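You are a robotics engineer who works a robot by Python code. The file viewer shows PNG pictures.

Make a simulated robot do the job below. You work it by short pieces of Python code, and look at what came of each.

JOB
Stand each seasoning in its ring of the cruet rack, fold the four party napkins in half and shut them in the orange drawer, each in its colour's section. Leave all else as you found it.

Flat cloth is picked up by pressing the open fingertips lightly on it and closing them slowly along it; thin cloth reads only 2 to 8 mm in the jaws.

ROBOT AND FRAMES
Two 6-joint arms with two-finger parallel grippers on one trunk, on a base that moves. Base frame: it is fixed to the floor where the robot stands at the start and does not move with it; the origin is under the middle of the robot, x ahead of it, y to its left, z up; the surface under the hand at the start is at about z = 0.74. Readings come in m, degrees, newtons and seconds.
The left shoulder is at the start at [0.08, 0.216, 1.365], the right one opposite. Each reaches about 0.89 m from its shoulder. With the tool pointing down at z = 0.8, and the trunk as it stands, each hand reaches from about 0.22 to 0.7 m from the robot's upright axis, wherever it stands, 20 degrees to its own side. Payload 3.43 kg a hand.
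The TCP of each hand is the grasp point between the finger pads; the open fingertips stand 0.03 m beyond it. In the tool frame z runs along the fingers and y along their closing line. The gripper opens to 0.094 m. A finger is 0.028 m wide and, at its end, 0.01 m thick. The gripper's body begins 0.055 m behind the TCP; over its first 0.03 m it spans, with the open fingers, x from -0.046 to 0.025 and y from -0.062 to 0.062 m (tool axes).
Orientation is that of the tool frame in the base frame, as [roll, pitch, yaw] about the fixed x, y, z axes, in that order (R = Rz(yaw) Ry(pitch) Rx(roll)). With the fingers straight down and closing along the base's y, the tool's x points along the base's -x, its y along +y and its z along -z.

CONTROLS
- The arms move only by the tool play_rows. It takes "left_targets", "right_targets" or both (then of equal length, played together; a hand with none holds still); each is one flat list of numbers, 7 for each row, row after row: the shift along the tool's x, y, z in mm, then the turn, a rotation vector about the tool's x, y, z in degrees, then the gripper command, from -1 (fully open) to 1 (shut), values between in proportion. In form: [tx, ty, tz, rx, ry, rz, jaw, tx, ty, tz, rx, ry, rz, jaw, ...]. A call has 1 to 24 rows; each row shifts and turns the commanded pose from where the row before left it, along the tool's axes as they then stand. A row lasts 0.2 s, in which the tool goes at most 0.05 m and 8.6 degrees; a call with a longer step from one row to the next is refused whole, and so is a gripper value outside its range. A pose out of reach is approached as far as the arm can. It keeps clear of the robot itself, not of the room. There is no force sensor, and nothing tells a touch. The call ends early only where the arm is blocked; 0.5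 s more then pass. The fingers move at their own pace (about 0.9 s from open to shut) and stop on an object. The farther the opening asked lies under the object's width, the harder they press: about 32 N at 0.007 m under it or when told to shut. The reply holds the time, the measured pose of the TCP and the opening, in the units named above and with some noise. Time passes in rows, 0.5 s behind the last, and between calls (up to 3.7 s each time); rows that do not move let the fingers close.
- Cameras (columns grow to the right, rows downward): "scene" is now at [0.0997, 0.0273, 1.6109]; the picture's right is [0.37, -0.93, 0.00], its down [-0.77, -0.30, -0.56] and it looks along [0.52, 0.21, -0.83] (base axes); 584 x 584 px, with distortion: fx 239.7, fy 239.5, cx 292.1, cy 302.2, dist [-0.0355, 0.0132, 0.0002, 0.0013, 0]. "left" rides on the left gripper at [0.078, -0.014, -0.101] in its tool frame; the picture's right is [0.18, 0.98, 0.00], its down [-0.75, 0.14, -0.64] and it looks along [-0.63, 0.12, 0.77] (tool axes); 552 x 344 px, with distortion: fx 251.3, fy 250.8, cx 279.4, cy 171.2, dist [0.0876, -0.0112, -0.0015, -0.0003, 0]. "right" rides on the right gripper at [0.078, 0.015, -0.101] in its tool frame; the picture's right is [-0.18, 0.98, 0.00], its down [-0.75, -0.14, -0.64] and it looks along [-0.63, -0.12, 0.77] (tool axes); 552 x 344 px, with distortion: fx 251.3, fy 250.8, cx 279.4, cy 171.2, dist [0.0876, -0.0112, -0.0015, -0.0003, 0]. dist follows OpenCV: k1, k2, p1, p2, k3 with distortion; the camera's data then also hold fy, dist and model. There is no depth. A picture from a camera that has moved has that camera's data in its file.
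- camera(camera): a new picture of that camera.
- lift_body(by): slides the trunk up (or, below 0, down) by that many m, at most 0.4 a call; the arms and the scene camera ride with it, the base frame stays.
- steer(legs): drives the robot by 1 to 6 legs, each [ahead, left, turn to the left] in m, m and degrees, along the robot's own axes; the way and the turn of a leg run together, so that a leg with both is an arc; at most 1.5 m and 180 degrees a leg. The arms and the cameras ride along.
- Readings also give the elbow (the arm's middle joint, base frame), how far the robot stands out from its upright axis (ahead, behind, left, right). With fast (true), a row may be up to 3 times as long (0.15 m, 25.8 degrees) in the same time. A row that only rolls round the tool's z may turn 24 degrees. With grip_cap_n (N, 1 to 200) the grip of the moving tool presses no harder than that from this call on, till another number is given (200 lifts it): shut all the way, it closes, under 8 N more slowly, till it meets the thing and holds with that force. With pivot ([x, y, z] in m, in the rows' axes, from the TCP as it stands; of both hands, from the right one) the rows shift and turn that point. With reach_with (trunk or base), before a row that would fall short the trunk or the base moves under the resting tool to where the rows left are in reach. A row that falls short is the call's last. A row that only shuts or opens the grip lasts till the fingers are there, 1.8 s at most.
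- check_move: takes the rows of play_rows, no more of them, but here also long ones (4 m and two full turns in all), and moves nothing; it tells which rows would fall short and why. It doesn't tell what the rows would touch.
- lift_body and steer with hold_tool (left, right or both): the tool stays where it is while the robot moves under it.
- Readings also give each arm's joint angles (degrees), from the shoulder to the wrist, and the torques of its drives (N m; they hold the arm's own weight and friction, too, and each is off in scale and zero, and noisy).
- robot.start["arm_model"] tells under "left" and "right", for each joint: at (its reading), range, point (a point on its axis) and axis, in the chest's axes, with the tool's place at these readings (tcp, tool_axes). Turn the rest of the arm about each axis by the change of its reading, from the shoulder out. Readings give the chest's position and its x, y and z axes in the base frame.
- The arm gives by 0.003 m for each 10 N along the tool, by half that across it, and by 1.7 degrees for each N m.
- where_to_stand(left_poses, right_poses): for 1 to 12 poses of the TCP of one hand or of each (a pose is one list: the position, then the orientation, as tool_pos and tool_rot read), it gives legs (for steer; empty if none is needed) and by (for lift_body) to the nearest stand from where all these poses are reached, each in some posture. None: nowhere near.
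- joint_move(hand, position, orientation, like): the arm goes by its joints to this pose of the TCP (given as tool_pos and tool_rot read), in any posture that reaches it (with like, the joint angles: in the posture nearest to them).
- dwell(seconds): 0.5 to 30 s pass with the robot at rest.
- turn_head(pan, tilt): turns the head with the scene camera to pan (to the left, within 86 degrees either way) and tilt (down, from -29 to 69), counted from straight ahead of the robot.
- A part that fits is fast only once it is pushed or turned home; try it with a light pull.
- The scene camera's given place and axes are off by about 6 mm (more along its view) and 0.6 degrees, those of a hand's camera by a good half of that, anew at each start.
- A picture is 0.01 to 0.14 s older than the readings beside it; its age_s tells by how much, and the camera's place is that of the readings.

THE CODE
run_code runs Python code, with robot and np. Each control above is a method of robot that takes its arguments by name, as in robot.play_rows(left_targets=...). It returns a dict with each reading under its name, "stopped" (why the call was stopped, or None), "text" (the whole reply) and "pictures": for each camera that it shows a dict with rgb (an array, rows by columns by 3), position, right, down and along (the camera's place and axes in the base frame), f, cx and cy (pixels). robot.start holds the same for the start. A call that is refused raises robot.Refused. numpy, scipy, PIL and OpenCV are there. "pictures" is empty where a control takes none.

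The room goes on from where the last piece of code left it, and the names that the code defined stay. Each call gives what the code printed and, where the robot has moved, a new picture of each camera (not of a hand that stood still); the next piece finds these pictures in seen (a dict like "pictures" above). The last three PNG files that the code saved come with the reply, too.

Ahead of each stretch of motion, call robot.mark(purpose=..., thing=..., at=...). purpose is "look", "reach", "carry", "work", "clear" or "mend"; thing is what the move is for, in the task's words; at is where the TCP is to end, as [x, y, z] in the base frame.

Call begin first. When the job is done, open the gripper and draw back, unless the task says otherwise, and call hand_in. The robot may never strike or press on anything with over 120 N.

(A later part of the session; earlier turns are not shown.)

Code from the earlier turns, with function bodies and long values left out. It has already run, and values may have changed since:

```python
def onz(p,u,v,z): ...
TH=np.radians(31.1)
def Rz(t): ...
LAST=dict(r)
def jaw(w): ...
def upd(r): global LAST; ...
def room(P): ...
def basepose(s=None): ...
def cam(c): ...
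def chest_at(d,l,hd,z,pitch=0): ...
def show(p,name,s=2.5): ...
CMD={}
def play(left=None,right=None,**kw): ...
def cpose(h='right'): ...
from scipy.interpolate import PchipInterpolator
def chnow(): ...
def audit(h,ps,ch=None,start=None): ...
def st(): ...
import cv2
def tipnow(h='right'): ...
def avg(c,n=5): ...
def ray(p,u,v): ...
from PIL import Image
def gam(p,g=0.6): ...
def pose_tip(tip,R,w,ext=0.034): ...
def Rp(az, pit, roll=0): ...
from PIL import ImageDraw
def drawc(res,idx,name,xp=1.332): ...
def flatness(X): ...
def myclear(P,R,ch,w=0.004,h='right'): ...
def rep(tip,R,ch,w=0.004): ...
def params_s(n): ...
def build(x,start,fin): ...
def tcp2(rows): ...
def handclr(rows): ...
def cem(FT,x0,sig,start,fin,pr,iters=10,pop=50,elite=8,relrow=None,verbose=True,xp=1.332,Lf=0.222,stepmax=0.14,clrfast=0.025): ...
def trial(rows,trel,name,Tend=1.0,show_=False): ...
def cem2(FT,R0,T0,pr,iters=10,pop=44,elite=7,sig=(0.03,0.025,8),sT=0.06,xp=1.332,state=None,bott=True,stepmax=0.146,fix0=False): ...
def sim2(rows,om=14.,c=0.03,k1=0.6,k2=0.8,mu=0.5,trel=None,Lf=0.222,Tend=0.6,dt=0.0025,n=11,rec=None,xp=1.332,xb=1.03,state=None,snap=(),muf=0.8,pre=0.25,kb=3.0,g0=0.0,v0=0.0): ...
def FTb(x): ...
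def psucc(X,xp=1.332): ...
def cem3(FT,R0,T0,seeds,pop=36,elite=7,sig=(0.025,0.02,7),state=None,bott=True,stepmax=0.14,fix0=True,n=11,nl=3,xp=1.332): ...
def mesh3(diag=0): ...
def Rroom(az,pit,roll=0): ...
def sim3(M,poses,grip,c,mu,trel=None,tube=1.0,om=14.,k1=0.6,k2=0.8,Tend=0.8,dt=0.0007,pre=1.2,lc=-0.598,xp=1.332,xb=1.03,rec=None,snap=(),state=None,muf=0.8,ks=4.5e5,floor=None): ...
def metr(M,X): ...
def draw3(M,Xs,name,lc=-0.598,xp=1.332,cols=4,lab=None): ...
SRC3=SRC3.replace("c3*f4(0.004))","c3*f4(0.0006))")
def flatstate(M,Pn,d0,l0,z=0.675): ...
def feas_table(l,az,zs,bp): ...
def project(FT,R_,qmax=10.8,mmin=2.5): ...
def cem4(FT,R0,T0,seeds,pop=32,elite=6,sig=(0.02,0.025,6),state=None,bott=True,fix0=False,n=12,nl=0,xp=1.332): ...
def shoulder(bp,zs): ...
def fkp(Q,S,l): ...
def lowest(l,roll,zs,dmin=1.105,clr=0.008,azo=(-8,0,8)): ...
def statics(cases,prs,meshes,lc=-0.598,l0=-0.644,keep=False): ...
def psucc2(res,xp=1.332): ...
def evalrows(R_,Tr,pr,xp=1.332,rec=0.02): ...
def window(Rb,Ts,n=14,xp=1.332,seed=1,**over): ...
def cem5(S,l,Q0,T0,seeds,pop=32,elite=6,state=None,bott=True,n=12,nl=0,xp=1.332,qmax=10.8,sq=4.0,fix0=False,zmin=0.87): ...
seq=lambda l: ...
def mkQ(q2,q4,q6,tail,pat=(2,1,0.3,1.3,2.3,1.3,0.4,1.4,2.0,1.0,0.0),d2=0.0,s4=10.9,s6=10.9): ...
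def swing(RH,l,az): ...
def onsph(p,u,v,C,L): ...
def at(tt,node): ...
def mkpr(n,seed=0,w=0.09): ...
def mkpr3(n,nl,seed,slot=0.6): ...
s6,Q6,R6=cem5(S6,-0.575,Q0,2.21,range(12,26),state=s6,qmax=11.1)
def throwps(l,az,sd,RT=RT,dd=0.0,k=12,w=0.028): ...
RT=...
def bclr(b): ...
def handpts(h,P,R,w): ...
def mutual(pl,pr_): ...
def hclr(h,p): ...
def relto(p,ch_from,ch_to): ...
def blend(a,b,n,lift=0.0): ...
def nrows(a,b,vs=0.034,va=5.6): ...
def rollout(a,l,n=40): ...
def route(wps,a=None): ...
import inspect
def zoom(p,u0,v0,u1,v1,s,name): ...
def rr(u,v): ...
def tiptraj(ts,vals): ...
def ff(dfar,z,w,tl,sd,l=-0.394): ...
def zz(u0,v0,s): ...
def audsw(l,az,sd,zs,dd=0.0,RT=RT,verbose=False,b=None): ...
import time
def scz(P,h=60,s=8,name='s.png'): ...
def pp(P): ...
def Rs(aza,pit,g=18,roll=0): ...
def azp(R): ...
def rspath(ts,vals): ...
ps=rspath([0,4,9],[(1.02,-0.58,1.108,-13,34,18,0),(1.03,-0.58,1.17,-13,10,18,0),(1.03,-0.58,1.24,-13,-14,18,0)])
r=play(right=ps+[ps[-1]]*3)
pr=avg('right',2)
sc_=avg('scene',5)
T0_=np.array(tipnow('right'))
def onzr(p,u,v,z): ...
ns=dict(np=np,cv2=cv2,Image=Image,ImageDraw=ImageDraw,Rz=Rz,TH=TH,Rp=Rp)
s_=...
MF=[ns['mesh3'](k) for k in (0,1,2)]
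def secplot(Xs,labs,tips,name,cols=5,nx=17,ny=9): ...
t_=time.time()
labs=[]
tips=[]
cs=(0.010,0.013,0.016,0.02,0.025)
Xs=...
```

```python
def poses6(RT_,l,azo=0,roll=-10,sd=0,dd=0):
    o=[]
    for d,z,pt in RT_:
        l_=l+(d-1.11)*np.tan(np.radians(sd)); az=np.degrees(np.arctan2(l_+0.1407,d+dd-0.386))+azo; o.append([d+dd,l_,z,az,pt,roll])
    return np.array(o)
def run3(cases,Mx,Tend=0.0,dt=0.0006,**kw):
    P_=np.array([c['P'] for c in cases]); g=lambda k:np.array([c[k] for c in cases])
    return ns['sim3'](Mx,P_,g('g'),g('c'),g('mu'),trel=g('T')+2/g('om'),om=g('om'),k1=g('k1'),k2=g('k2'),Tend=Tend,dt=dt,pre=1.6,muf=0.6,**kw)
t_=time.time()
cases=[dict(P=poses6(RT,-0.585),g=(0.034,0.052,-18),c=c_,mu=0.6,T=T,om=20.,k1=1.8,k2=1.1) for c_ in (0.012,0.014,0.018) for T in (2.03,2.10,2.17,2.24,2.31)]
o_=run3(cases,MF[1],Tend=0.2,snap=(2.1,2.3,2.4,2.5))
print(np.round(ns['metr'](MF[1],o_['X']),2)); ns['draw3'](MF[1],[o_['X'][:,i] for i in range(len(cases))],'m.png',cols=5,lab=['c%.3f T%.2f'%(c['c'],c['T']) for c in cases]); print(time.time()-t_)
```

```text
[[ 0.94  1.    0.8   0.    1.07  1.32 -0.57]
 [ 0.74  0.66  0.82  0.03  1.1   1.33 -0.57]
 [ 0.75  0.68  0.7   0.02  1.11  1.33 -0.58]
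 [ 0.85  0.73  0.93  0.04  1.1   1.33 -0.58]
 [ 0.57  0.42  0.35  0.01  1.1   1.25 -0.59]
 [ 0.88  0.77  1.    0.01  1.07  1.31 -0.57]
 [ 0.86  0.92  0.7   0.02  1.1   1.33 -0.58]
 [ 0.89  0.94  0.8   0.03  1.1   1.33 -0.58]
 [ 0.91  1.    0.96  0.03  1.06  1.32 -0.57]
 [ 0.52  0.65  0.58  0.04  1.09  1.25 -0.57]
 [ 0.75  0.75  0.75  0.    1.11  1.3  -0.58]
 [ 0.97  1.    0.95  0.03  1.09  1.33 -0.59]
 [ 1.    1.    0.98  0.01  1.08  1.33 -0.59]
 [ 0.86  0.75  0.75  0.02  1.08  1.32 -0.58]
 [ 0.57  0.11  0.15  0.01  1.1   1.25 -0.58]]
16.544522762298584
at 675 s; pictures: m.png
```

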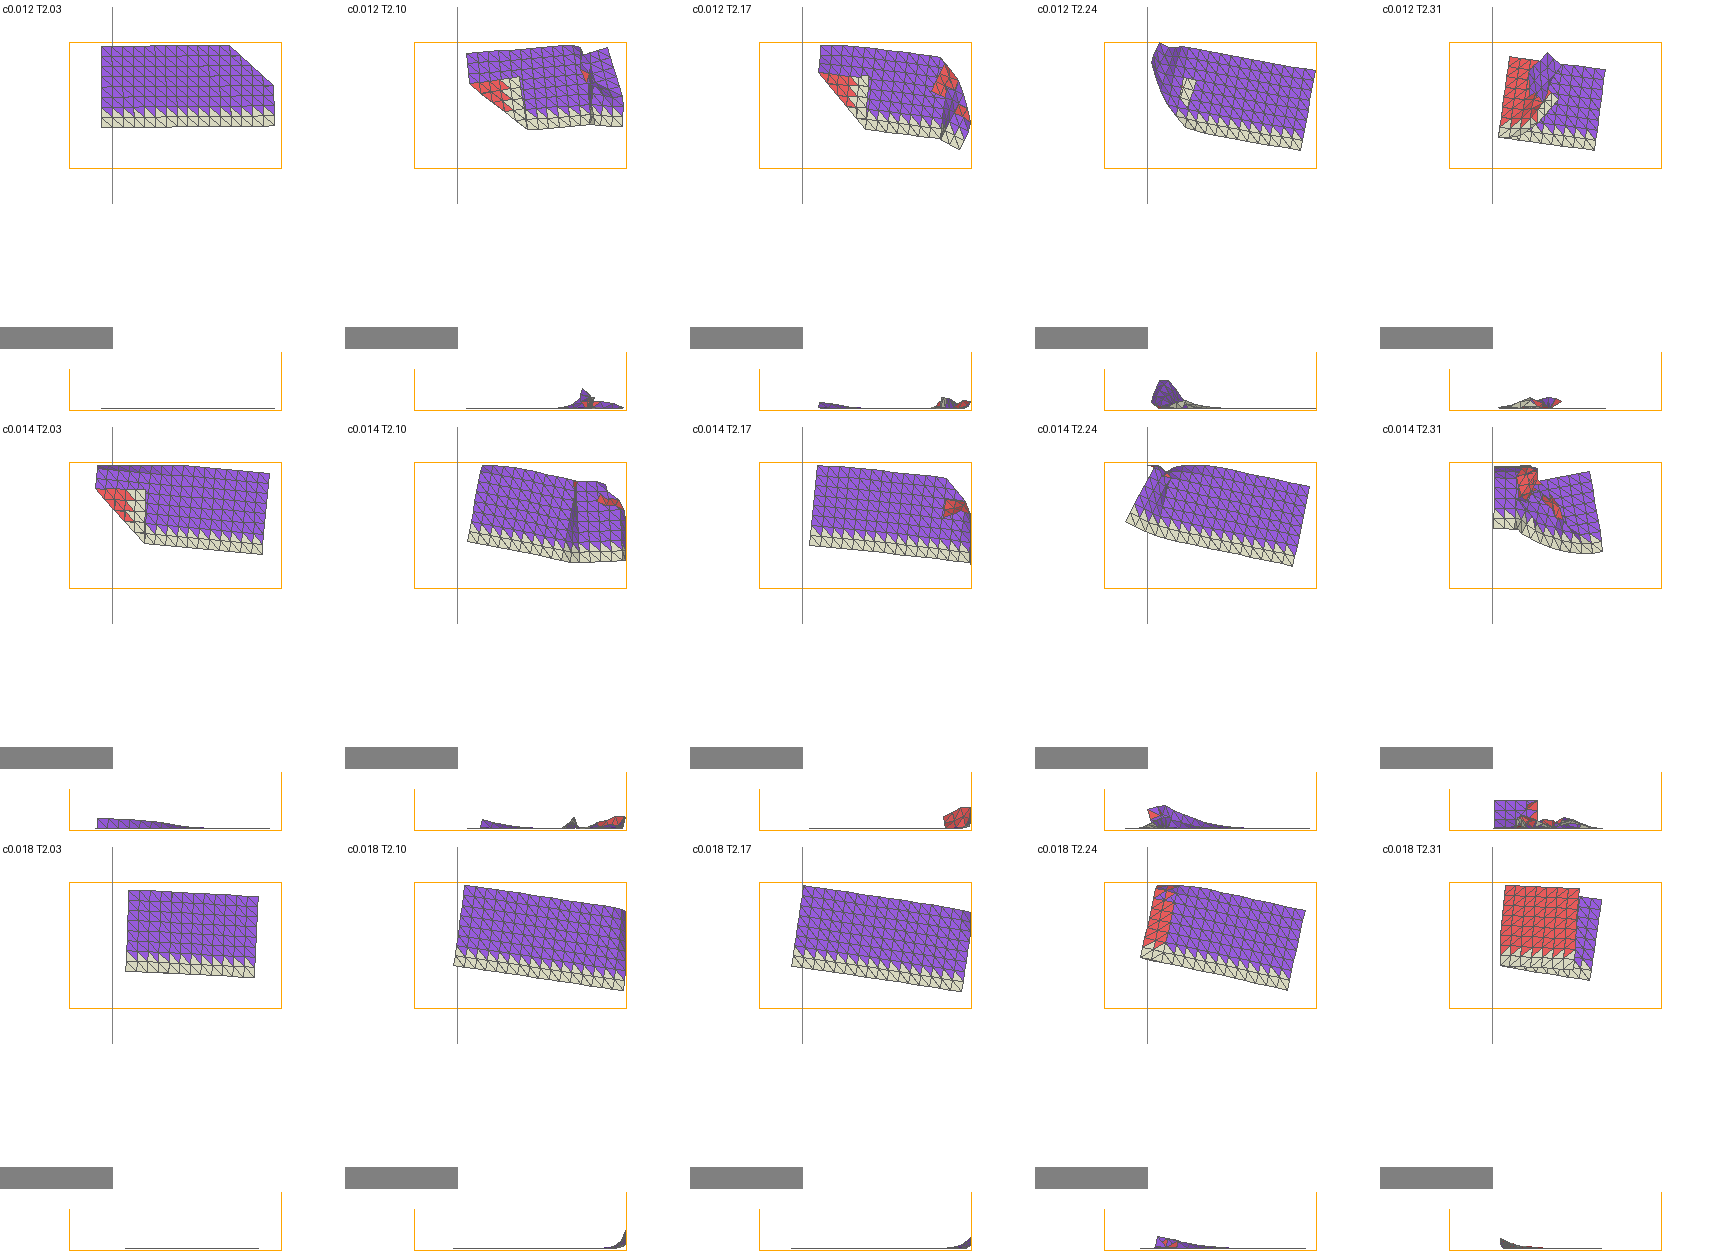

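```python
s2_=s_.replace("floor=None):","floor=None,cont=None,T1=None):")
s2_=s2_.replace("    for it in range(int((T+pre)/dt)):\n        t=it*dt-pre","    if cont is not None: X,V,y,yd=[a.copy() for a in cont[:4]]; pre=-cont[4]\n    if T1 is not None: T=T1\n    for it in range(int((T+pre)/dt/sub)*sub):\n        t=it*dt-pre")
s2_=s2_.replace("return dict(X=X,frames=out,snaps=snaps,y=y)","return dict(X=X,frames=out,snaps=snaps,y=y,cont=(X,V,y,yd,t+dt))")
s2_=s2_.replace("gap=np.minimum(np.maximum(t-trel,0)*0.05,0.045)[None]+0.002","gap=np.minimum(np.maximum(t-trel,0)*0.052,0.011)[None]+0.002")
exec(s2_,ns)
def ens3(cases,Mx,Ts,tsplit=2.05,dt=0.0006,xp=1.332,lc=-0.598,snap=(),T1=None):
    P_=np.array([c['P'] for c in cases]); g=lambda k:np.array([c[k] for c in cases]); nT=len(Ts)
    a=ns['sim3'](Mx,P_,g('g'),g('c'),g('mu'),om=g('om'),k1=g('k1'),k2=g('k2'),dt=dt,pre=1.3,T1=tsplit,xp=xp,lc=lc,snap=snap)
    X,V,y,yd,t=a['cont']; rp=lambda v:np.repeat(v,nT,0)
    b=ns['sim3'](Mx,rp(P_),rp(g('g')),rp(g('c')),rp(g('mu')),trel=np.tile(Ts,len(cases))+rp(2/g('om')),om=rp(g('om')),k1=rp(g('k1')),k2=rp(g('k2')),dt=dt,muf=0.6,xp=xp,lc=lc,T1=T1 or max(Ts)+0.85,cont=(np.repeat(X,nT,1),np.repeat(V,nT,1),rp(y),rp(yd),t),snap=snap)
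    return b['X'],a,b
def quality(Mx,X,lc=-0.598,xp=1.332):
    mt=ns['metr'](Mx,np.nan_to_num(X)); out=((X[...,2]>0.735)|(np.abs(X[...,1]-lc)>0.095)|(X[...,0]>xp+0.005)).mean(0)
    return np.where(out>0.01,0.3,mt[:,0]),mt
import multiprocessing as mp
def _job(a):
    cases,k,Ts,kw=a; X,_,_=ens3(cases,MF[k],Ts,**kw); return X
def pmap(jobs):
    try:
        with mp.get_context('fork').Pool(2) as p: return p.map(_job,jobs)
    except Exception as e:
        print('serial',repr(e)[:80]); return [_job(j) for j in jobs]
def mkcases(P,n,seed,g=(0.034,0.052,-18),cr=(0.0115,0.0165)):
    r_=np.random.default_rng(seed); L=lambda a,b:r_.permutation(np.linspace(a,b,n)); k1=L(1.4,2.3)
    return [dict(P=P,g=(g[0],g[1]+dy,g[2]+dg),c=c_,mu=mu_,om=om_,k1=k_,k2=max(1.7-1.5*(k_-1.4),0.2)) for c_,mu_,om_,k_,dy,dg in zip(L(*cr),L(0.3,0.9),L(16,25),k1,L(-0.003,0.004),L(-4,6))]
t_=time.time(); Ts_=np.array([1.96,2.03,2.10,2.16,2.22,2.28,2.34])
cs_=mkcases(poses6(RT,-0.59),6,0)
Xs=pmap([(cs_,k,Ts_,{}) for k in (0,1)])
for k,X in enumerate(Xs): print(np.round(quality(MF[k],X)[0].reshape(-1,len(Ts_)),2))
print([round(c['c'],4) for c in cs_],time.time()-t_)
```

```text
serial PicklingError("Can't pickle <function _job at 0x7fce9c41b240>: attribute lookup 
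[[0.37 0.88 0.74 0.86 0.9  0.64 0.58]
 [0.49 0.67 1.   0.96 1.   0.75 0.5 ]
 [0.45 0.64 0.79 0.96 0.88 0.61 0.68]
 [0.53 0.55 0.81 0.98 0.93 0.79 0.59]
 [0.3  0.46 0.57 0.57 0.5  0.4  0.25]
 [0.35 0.72 0.84 0.9  0.67 0.55 0.47]]
[[0.48 0.69 0.73 0.9  0.93 0.68 0.61]
 [0.55 0.92 0.92 0.75 0.92 0.7  0.56]
 [0.3  0.87 0.96 1.   1.   0.61 0.47]
 [0.36 0.67 0.94 0.96 0.97 0.52 0.4 ]
 [0.33 0.76 0.55 0.59 0.65 0.67 0.57]
 [0.46 0.95 1.   1.   1.   0.65 0.62]]
[np.float64(0.0155), np.float64(0.0165), np.float64(0.0125), np.float64(0.0135), np.float64(0.0115), np.float64(0.0145)] 23.010936975479126
at 675 s; pictures: none, as the robot has not moved
```

```python
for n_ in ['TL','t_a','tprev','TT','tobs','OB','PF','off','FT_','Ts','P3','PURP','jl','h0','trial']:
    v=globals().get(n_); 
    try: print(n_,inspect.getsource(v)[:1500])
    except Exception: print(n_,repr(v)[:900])
import glob; print(glob.glob('*')[:40])
```

```text
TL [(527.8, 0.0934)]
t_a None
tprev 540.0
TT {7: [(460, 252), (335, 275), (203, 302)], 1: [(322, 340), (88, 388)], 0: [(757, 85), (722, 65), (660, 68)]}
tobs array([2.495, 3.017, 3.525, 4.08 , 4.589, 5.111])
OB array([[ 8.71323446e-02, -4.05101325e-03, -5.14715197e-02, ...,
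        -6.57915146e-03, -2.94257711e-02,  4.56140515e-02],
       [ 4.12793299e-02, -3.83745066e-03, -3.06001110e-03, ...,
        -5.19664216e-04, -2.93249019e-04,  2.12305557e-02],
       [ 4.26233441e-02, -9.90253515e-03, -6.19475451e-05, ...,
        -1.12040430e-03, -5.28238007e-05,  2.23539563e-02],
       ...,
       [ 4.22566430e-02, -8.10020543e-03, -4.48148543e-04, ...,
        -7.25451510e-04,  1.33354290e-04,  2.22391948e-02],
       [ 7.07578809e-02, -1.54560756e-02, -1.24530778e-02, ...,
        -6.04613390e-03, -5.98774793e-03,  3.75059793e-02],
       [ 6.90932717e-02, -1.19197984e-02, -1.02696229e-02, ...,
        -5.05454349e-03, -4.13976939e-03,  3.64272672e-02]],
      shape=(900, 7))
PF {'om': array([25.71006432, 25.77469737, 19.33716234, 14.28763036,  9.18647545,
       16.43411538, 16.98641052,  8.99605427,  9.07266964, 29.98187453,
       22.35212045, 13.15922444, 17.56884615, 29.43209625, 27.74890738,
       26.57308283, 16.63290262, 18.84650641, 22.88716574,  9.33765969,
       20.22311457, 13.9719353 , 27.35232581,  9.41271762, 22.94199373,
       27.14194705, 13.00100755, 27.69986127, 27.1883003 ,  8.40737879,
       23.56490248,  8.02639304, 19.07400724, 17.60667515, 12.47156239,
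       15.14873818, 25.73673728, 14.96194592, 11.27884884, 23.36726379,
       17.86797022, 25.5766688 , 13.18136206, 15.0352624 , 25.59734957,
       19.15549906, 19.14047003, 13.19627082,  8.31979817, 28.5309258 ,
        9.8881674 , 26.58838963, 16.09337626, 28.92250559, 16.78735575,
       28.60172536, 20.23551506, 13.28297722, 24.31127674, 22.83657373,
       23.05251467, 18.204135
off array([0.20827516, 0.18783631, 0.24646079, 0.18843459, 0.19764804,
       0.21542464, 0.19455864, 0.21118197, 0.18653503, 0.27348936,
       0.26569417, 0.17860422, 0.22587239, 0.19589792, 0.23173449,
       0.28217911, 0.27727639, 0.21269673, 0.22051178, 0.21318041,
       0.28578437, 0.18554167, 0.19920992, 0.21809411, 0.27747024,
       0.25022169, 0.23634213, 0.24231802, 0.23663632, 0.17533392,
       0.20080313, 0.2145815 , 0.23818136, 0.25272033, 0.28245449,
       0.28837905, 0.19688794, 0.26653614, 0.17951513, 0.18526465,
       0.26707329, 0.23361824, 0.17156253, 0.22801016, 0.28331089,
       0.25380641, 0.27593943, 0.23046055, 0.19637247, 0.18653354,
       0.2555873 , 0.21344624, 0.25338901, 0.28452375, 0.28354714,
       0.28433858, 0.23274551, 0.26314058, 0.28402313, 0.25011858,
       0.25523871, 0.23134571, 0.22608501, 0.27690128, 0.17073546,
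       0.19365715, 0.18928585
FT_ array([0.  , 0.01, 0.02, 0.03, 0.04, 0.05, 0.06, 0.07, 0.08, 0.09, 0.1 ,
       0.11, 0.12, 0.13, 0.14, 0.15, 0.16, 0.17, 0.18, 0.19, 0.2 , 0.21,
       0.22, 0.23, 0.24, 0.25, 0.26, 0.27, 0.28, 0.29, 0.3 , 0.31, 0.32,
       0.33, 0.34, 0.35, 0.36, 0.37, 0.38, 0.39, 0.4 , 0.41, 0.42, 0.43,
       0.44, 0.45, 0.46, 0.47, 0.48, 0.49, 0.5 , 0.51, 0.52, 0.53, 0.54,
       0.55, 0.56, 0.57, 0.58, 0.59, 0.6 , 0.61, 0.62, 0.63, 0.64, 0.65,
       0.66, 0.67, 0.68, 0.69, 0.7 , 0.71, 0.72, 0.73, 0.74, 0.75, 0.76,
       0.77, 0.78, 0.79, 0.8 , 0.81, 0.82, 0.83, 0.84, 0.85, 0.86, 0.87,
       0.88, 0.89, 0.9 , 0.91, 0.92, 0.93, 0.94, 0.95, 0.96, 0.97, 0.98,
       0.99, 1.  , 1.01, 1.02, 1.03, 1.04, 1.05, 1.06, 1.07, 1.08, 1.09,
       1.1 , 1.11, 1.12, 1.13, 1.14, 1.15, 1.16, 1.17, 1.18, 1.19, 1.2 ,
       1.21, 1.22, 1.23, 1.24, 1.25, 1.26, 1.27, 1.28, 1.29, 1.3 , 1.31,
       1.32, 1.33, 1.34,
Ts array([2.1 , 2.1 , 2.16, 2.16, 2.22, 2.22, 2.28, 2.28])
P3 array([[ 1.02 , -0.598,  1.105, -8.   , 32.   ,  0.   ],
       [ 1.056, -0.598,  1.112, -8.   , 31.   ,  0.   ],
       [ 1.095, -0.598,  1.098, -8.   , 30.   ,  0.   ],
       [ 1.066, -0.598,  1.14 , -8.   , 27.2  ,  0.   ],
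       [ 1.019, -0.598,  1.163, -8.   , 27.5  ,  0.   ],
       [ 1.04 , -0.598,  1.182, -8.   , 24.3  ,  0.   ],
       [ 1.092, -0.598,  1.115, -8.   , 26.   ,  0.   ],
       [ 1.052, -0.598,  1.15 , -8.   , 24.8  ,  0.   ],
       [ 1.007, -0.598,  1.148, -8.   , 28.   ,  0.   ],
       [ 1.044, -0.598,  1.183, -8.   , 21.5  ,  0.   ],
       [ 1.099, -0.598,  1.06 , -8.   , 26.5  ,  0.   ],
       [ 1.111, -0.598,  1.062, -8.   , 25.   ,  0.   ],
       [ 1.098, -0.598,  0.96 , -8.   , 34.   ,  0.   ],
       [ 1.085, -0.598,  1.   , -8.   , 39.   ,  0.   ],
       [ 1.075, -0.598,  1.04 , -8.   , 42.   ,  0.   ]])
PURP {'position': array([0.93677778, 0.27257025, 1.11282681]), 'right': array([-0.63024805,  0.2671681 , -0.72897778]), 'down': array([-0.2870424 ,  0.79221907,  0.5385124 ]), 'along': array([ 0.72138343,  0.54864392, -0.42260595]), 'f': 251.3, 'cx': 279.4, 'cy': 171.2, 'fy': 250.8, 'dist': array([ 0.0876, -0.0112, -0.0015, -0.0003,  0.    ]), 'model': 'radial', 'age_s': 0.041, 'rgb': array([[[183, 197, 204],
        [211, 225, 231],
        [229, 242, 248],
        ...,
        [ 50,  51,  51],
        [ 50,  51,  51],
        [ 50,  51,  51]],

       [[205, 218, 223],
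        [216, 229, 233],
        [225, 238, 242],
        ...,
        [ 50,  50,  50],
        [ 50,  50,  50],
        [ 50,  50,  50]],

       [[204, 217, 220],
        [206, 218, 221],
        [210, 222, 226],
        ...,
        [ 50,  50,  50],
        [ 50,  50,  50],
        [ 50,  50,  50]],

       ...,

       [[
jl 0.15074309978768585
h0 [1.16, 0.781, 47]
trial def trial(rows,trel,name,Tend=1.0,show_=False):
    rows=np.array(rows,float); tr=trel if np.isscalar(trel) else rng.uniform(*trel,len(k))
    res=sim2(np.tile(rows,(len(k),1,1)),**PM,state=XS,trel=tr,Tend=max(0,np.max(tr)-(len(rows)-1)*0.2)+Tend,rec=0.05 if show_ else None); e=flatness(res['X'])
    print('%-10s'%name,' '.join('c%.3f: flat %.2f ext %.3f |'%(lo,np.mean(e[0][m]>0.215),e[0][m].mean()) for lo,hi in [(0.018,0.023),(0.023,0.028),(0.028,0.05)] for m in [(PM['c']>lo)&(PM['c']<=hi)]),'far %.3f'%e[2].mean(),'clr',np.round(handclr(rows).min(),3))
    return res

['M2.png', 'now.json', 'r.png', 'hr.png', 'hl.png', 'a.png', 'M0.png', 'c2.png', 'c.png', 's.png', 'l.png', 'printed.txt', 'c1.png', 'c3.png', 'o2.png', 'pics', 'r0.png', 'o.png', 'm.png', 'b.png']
at 675 s; pictures: none, as the robot has not moved
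```

```python
t_=time.time(); Ts_=np.array([2.09,2.15,2.21,2.27])
var={'base':dict(),'roll0':dict(roll=0),'roll-22':dict(roll=-22),'az+8':dict(azo=8),'az-6':dict(azo=-6),'dd+.008':dict(dd=0.008)}
RES={}
for k in (0,1,2):
    cs_=[]
    for nm,kw in var.items(): cs_+=mkcases(poses6(RT,-0.59,**kw),4,k)
    X=ens3(cs_,MF[k],Ts_)[0]; q_,mt=quality(MF[k],X); g=X.reshape(17,9,-1,3); ax=(g[-2]-g[2]).mean(0); yaw=np.degrees(np.arctan2(ax[:,1],ax[:,0]))
    for i,nm in enumerate(var): RES.setdefault(nm,[]).append(np.c_[q_,mt[:,6],yaw,mt[:,5]].reshape(len(var),4,len(Ts_),4)[i])
for nm,v in RES.items():
    v=np.concatenate(v); print('%-8s'%nm,'area',np.round(v[...,0].mean(0),2),'all %.3f'%v[...,0].mean(),'l %.3f+-%.3f yaw %.1f+-%.1f far %.3f'%(v[...,1].mean(),v[...,1].std(),np.median(v[...,2]),v[:,:3,2].std(),v[...,3].mean()))
print(time.time()-t_)
```

```text
base     area [0.79 0.83 0.83 0.66] all 0.773 l -0.593+-0.014 yaw -8.5+-6.2 far 1.312
roll0    area [0.83 0.9  0.84 0.67] all 0.809 l -0.599+-0.015 yaw -5.2+-7.2 far 1.310
roll-22  area [0.73 0.78 0.74 0.68] all 0.731 l -0.588+-0.011 yaw -9.8+-6.9 far 1.315
az+8     area [0.8  0.8  0.82 0.66] all 0.769 l -0.588+-0.012 yaw -3.2+-8.6 far 1.311
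az-6     area [0.78 0.74 0.82 0.63] all 0.742 l -0.598+-0.013 yaw -12.2+-8.2 far 1.311
dd+.008  area [0.76 0.77 0.82 0.75] all 0.776 l -0.592+-0.013 yaw -6.9+-8.8 far 1.315
132.54694867134094
at 675 s; pictures: none, as the robot has not moved
```

```python
LPK=-0.585; SPK=np.array([0.386,-0.140,1.065])
def ikp(RT_,S,l):
    from scipy.optimize import least_squares
    out=[];x=np.array([73,72,-87.])
    for row in RT_:
        s=least_squares(lambda q:(fkp(q,S,l)[0]-row)*[100,100,1],x,bounds=([-8,49,-114],[120,144,-12])); x=s.x; out.append(x)
    return np.array(out)
QA=ikp(np.array(RT),SPK,LPK); print(np.round(QA,1).tolist()); print(np.round(np.abs(np.diff(QA,axis=0)).max(1),1)); print(np.abs(fkp(QA,SPK,LPK)[0]-np.array(RT)).max(0))
t_=time.time(); cs_=mkcases(poses6(RT,-0.585,roll=0),32,0); X=ens3(cs_,MF[0],np.array([2.09,2.18,2.27]),dt=0.0007)[0]; print(time.time()-t_,np.isnan(X).sum(),quality(MF[0],X)[0].reshape(-1,3).mean(0))
```

```text
[[73.1, 70.6, -85.7], [77.5, 60.2, -78.7], [80.5, 49.0, -69.4], [79.7, 58.2, -75.1], [77.8, 69.4, -84.7], [80.3, 64.5, -79.1], [79.0, 53.0, -68.1], [77.4, 64.3, -76.5], [74.9, 73.7, -86.6], [78.8, 66.1, -76.4], [73.7, 54.5, -65.2], [74.6, 51.5, -61.1], [68.3, 50.3, -64.6], [68.1, 49.1, -67.2], [73.4, 49.0, -74.2], [78.1, 49.0, -78.7]]
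[10.4 11.2  9.2 11.2  5.6 11.4 11.2 10.1 10.3 11.6  4.2  6.3  2.6  7.
  4.7]
[0.01074259 0.00248336 0.42543374]
30.607282638549805 0 [0.84018261 0.92284393 0.75147183]
at 675 s; pictures: none, as the robot has not moved
```

```python
ns['draw3'](MF[0],[X[:,3*i+j] for j in range(3) for i in range(8)],'m.png',cols=8,lab=['c%.4f om%.0f k%.1f T%d'%(cs_[i]['c'],cs_[i]['om'],cs_[i]['k1'],j) for j in range(3) for i in range(8)])
im=Image.open('m.png'); W_=Image.new('RGB',(im.size[0],3*215),'white')
for j in range(3): W_.paste(im.crop((0,420*j,im.size[0],420*j+215)),(0,215*j))
W_.resize((W_.size[0]*2//3,W_.size[1]*2//3),Image.LANCZOS).save('m.png')
c1_=[dict(P=poses6(RT,-0.585,roll=0),g=(0.034,0.052,-18),c=0.013,mu=0.6,om=20.,k1=1.8,k2=1.1)]
sn=tuple(np.round(np.arange(1.7,2.75,0.07),2)); X2,a_,b_=ens3(c1_,MF[0],np.array([2.17]),snap=sn,dt=0.0007)
S_n={**b_['snaps'],**a_['snaps']}
ns['draw3'](MF[0],[S_n[t][:,0] for t in sn],'m2.png',cols=5,lab=['%.2f'%t for t in sn])
```

```text
at 675 s; pictures: m.png, m2.png
```

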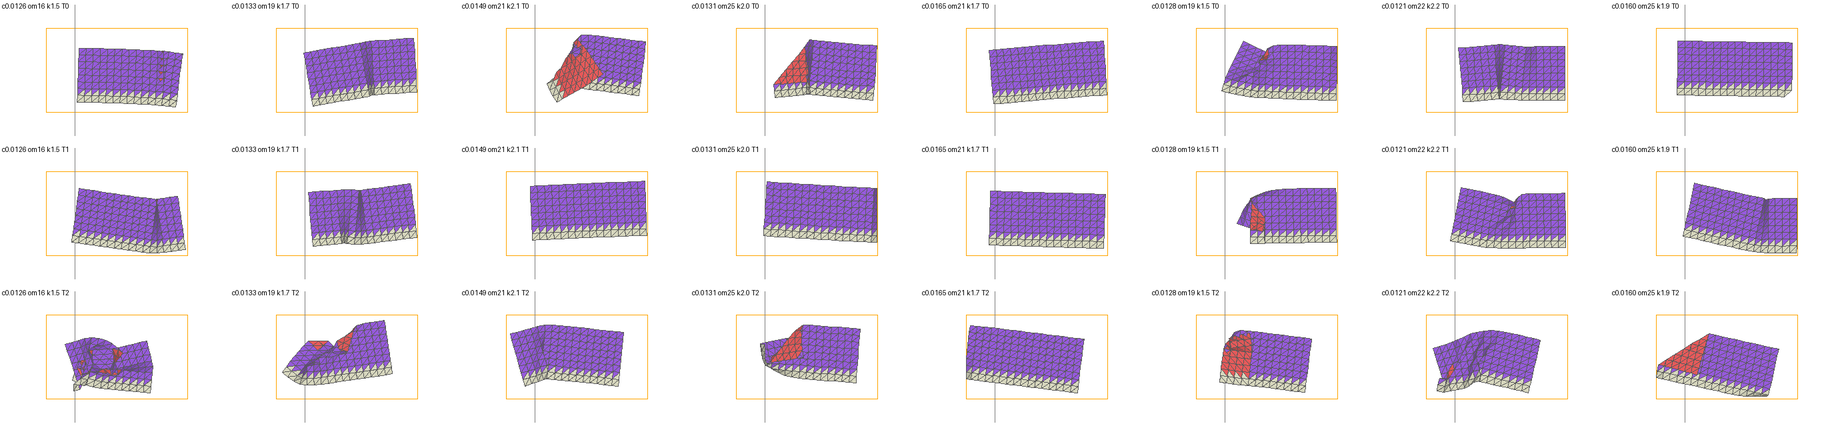

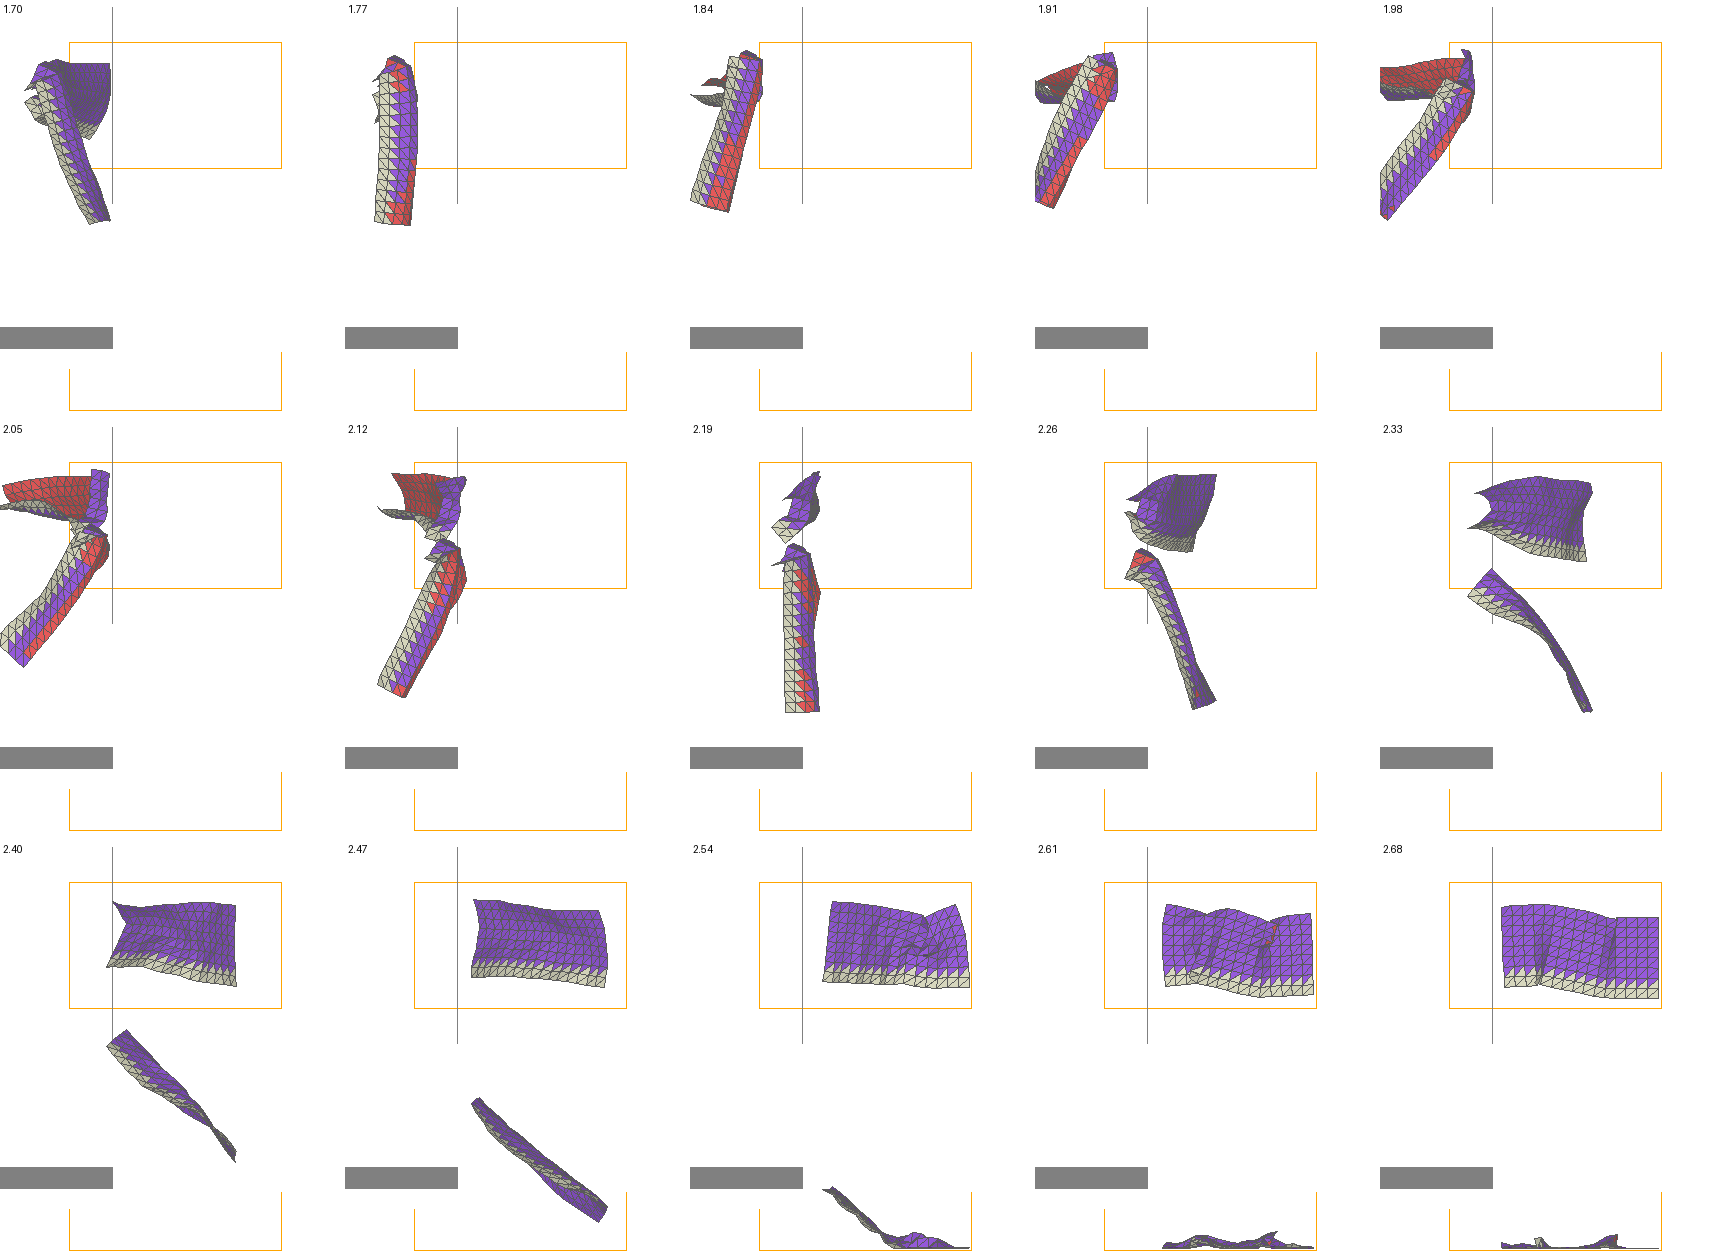

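```python
LPK=-0.582; SPK=np.array([0.386,-0.140,1.062])
def decQ(x,qmax=10.8):
    D=x[:42].reshape(14,3).copy(); D[1:]=np.clip(D[1:],-qmax,qmax); D[1:,0]=np.clip(D[1:,0],-9.5,9.5); Q=D.copy()
    for i in range(14):
        if i: Q[i]=Q[i-1]+D[i]
        Q[i]=np.clip(Q[i],[-8,50.5,-112],[120,144,-12])
    return Q
def encQ(Q): return np.vstack([Q[:1],np.diff(Q,axis=0)]).ravel()
def P6(x,S=None,l=None):
    S=SPK if S is None else S; l=LPK if l is None else l
    R_,ze,az=fkp(decQ(x),S,l); return np.c_[R_[:,0],np.full(14,l),R_[:,1],az,R_[:,2],np.full(14,x[42])],R_,ze
def psc(Mx,X,lc=-0.598):
    q_,mt=quality(Mx,X,lc); ch_=np.minimum(mt[:,1],mt[:,2]); e=0.7*q_+0.3*np.minimum(ch_,q_+0.1)
    return np.interp(e,[0.3,0.5,0.65,0.8,0.9,1],[0.1,0.2,0.42,0.78,0.93,1])
x0_=np.r_[encQ(np.array(Q6)),0.0]; xm=x0_.copy(); xm[:42]=encQ(decQ(xm))
sig=np.r_[np.repeat([0.6,0.6,0.6,0.8,0.8,0.8,1.2,1.5,1.8,2,2,2.2,2.2,2.0],3),5.0]
GEN=[0]
def esgen(xm,pop=48,lr=0.6,S=None,l=None,lc=-0.598,g=(0.034,0.052,-18),cr=(0.012,0.017)):
    k=GEN[0]%3; GEN[0]+=1; r_=np.random.default_rng(GEN[0]); eps=r_.standard_normal((pop//2,len(xm))); eps=np.vstack([eps,-eps])
    base=mkcases(None,pop//2,GEN[0],g=g,cr=cr)*2; cs_=[];pen=[]
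    for e_,b in zip(eps,base):
        P,R_,ze=P6(xm+sig*e_,S,l); cs_.append({**b,'P':P}); pen.append(np.maximum(0.88-ze,0).sum()*10+np.maximum(0.9-R_[:,1],0).sum()*5+max(1.10-R_[0,1],0)*5+np.maximum(np.linalg.norm(np.diff(tcp2(R_),axis=0),axis=1)-0.14,0).sum()*5)
    Ts=np.array([2.08,2.15,2.22])+r_.uniform(0,0.07)
    X=ens3(cs_,MF[k],Ts,dt=0.0007,lc=lc)[0]; sc=psc(MF[k],X,lc).reshape(pop,3); f=sc.mean(1)-np.array(pen)
    df=(f[:pop//2]-f[pop//2:])/2; gr=(df[:,None]*eps[:pop//2]).mean(0)/0.12
    xn=xm+lr*sig*gr-0.02*(xm-x0_); xn[:42]=np.clip(xn[:42],encQ(decQ(xn))-1.0,encQ(decQ(xn))+1.0)
    print('%d: %.2f'%(GEN[0],f.mean()),np.round(sc.mean(0),2),end=' | '); return xn
t_=time.time()
for _ in range(6): xm=esgen(xm,lr=1.2)
print(time.time()-t_); print(np.round(P6(xm)[1],3).tolist(),xm[42])
```

```text
1: 0.29 [0.64 0.58 0.3 ] | 2: 0.40 [0.57 0.48 0.17] | 3: 0.43 [0.46 0.49 0.38] | 4: 0.52 [0.65 0.7  0.34] | 5: 0.52 [0.7  0.65 0.33] | 6: 0.42 [0.44 0.54 0.39] | 290.02230191230774
[[1.015, 1.11, 31.666], [1.051, 1.135, 29.249], [1.09, 1.117, 28.171], [1.06, 1.174, 24.386], [1.01, 1.187, 26.338], [1.027, 1.21, 22.595], [1.08, 1.161, 23.256], [1.042, 1.2, 21.712], [0.985, 1.224, 22.393], [1.01, 1.287, 13.316], [1.078, 1.197, 17.578], [1.095, 1.18, 20.454], [1.089, 1.095, 30.665], [1.086, 1.041, 35.639]] 6.378619041965744
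at 675 s; pictures: none, as the robot has not moved
```

```python
def sw6(P,k=12,w=0.028):
    ps=[pose_tip(tuple(p[:3]),Rp(*p[3:]),0,0.03) for p in P]
    if k: ps[k]=(ps[k][0],ps[k][1],float(jaw(w)))
    return ps
def aud6(P,zs,verbose=False,b=None):
    ch=chest_at(*(basepose() if b is None else b),zs) if zs else chnow(); qs=[];ms=[];ar=[];ha=[]
    for Pp,R,j in sw6(P,0):
        c=myclear(Pp,R,ch,0.028); qs.append(c[5]); ms.append(c[0]); ar.append((c[1],c[2])); ha.append((c[3],c[4]))
    qs=np.array(qs); dq=np.abs(np.diff(qs,axis=0))
    print('l %.3f zs %s: margin %.1f@%d steps'%(P[11,1],zs,min(ms),np.argmin(ms)),np.round(dq.max(1),1),'arm %.3f %s hand %.3f %s'%(*min(ar),*min(ha)))
    if verbose: print(np.round(qs,1)); print(np.round(ms,1))
    return qs
RTP=np.array(RT,float); RTP[13]=[1.082,0.93,40]; RTP[14]=[1.07,0.985,41]; RTP[15]=[1.055,1.04,41]
for zs in (1.04,1.05,1.06,1.07):
    for l in (-0.575,-0.582): aud6(poses6(RTP,l,roll=0),zs)
```

```text
l -0.575 zs 1.04: margin 1.0@2 steps [10.3 11.4  9.1 10.7  5.7 10.4 10.5 10.1 10.4 10.2  4.1  7.   4.   6.5
  5.4] arm 0.070 purple hand 0.081 orange
l -0.582 zs 1.04: margin -0.9@2 steps [10.5 11.8  9.5 10.9  5.7 10.6 10.8 10.2 10.5 10.3  4.1  7.   4.   6.5
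  5.4] arm 0.068 purple hand 0.079 orange
l -0.575 zs 1.05: margin 2.4@2 steps [10.1 11.2  9.1 10.6  5.6 10.5 10.5 10.1 10.3 10.5  4.1  6.8  3.9  6.8
  5.6] arm 0.071 purple hand 0.081 orange
l -0.582 zs 1.05: margin 0.5@2 steps [10.3 11.6  9.4 10.9  5.7 10.7 10.8 10.1 10.4 10.6  4.1  6.7  3.9  6.7
  5.6] arm 0.069 purple hand 0.079 orange
l -0.575 zs 1.06: margin 3.7@2 steps [10.  11.1  9.1 10.6  5.5 10.6 10.5 10.  10.2 10.8  4.1  6.5  3.9  7.
  5.9] arm 0.073 purple hand 0.081 orange
l -0.582 zs 1.06: margin 1.8@2 steps [10.2 11.5  9.4 10.8  5.6 10.9 10.8 10.1 10.2 10.9  4.1  6.5  3.9  7.
  5.9] arm 0.071 purple hand 0.079 orange
l -0.575 zs 1.07: margin 4.8@2 steps [ 9.9 11.   9.2 10.6  5.5 10.8 10.5 10.  10.1 11.1  4.1  6.3  3.9  7.2
  6.1] arm 0.074 purple hand 0.081 orange
l -0.582 zs 1.07: margin 3.0@2 steps [10.  11.4  9.5 10.8  5.5 11.1 10.8 10.  10.1 11.4  4.1  6.2  3.9  7.2
  6.1] arm 0.073 purple hand 0.079 orange
at 675 s; pictures: none, as the robot has not moved
```

```python
RTP[2]=[1.0915,1.098,30]
PK=poses6(RTP,-0.58,roll=0); aud6(PK,1.058)
sw=sw6(PK)
a=cpose('right')+(1.0,)
ps=blend(a,sw[0],9); audit('right',ps)
robot.mark(purpose='carry',thing='pink napkin',at=[float(x) for x in sw[0][0]])
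r=play(right=ps); print(r['bad'],st())
r=robot.lift_body(by=float(1.058-chnow()[0][2]),hold_tool='right'); CMD.clear(); upd(r); print(r['stopped'],st(),chnow()[0],tipnow('right'),tipnow('left'))
pr=avg('right',2); sc_=avg('scene',5)
print(scz((1.05,-0.58,0.95),h=70,s=7)); show(gam(pr,0.7),'r.png')
```

```text
l -0.580 zs 1.058: margin 3.6@2 steps [10.1  9.9  7.9 10.8  5.6 10.7 10.7 10.1 10.2 10.8  4.1  6.5  3.9  6.9
  5.8] arm 0.071 purple hand 0.080 orange
right 9 rows; step 0.016 m 6.3 deg; margin (28.4, 'q4', 8) end q [ 73.  44.   0.  77.   0. -63. -90.]
False l z 1.1196 w 0.0219 tq [13.21  5.02  0.9 ] | r z 1.1232 w 0.0062 tq [23.76  6.67  1.12]
None l z 0.8449 w 0.0219 tq [12.69  4.8   0.99] | r z 1.1237 w 0.0062 tq [25.57  5.48  1.29] [0.1744 0.0831 1.0605] [ 1.0204 -0.5791  1.1078] [0.413  0.5938 0.8259]
(316, 161)
at 682 s; pictures: scene, right, left, s.png, r.png
```

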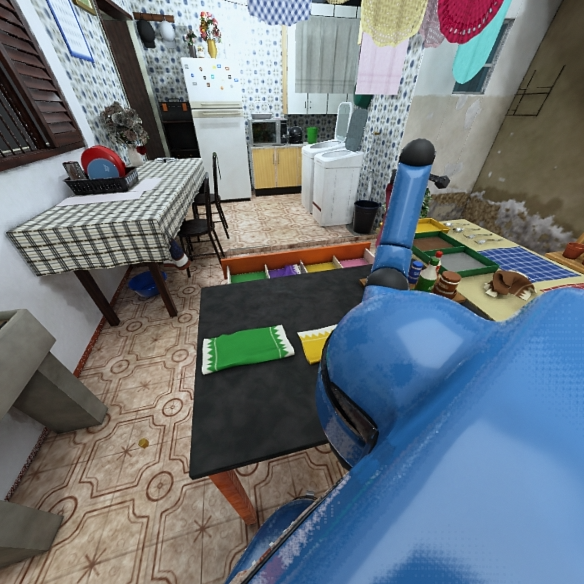

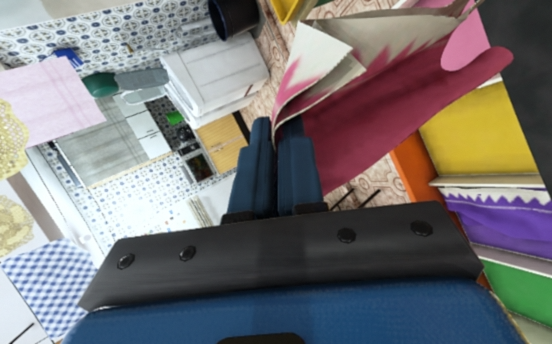

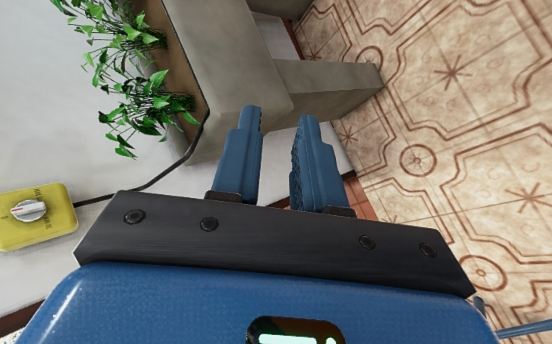

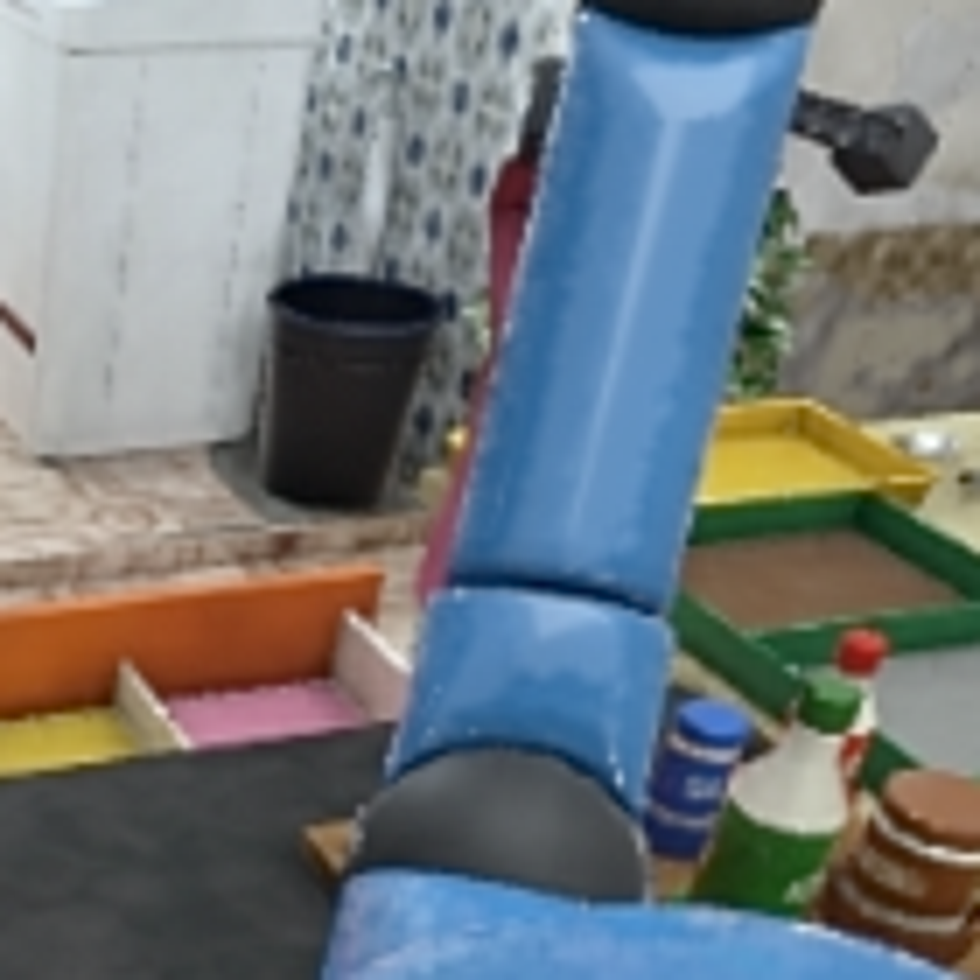

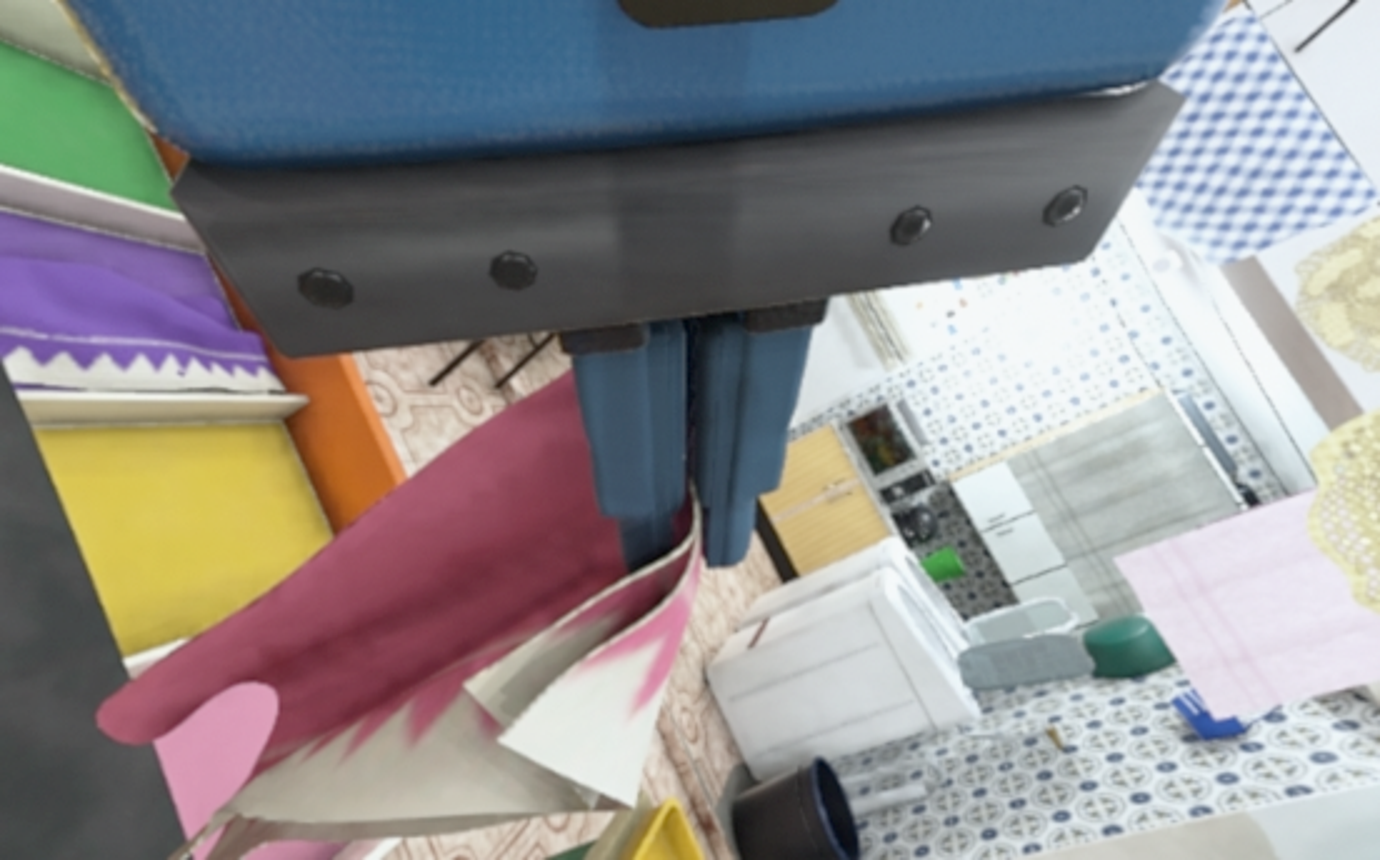

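```python
T0_=np.array(tipnow('right'))
for nm,(u,v),L_ in [('fold',(102,728),0.228),('a',(190,715),0.222),('b',(250,683),0.218),('c',(276,715),0.218),('d',(235,795),0.222),('open',(168,860),0.228)]:
    print(nm,np.round(onsph(pr,*rr(u,v),T0_,L_)-T0_,3))
r=robot.dwell(seconds=1.0); upd(r)
robot.mark(purpose='look',thing='pink napkin',at=[float(x) for x in sw[10][0]])
t0_=LAST['t']; r=play(right=sw[1:11],fast=True); sn1=cam('right'); sn1s=cam('scene'); t1_=LAST['t']; tipA=np.array(tipnow('right'))
print(r['bad'],t1_-t0_,st(),tipA,sn1['age_s'],chnow()[0])
r=robot.dwell(seconds=0.5); upd(r); sn2=cam('right'); sn2s=cam('scene'); t2_=LAST['t']
r=robot.dwell(seconds=0.5); upd(r); sn3=cam('right'); t3_=LAST['t']; print(t2_-t0_,t3_-t0_,sn2['age_s'],sn3['age_s'])
show(gam(sn1,0.7),'r.png'); show(gam(sn3,0.7),'l.png'); sc_=sn1s; print(scz((1.12,-0.58,0.92),h=70,s=7))
```

```text
fold [ 0.006  0.026 -0.226]
a [ 0.026  0.017 -0.22 ]
b [ 0.044  0.019 -0.213]
c [ 0.049  0.003 -0.212]
d [ 0.03  -0.017 -0.219]
open [ 0.011 -0.024 -0.226]
False 2.3999999999999773 l z 0.8462 w 0.0219 tq [12.56  5.11  1.  ] | r z 1.0722 w 0.0062 tq [27.86  6.24  1.34] [ 1.1001 -0.5802  1.0586] 0.052 [0.176  0.0822 1.0608]
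2.8999999999999773 3.5 0.023 0.04
(304, 161)
at 687 s; pictures: scene, right, r.png, l.png, s.png
```

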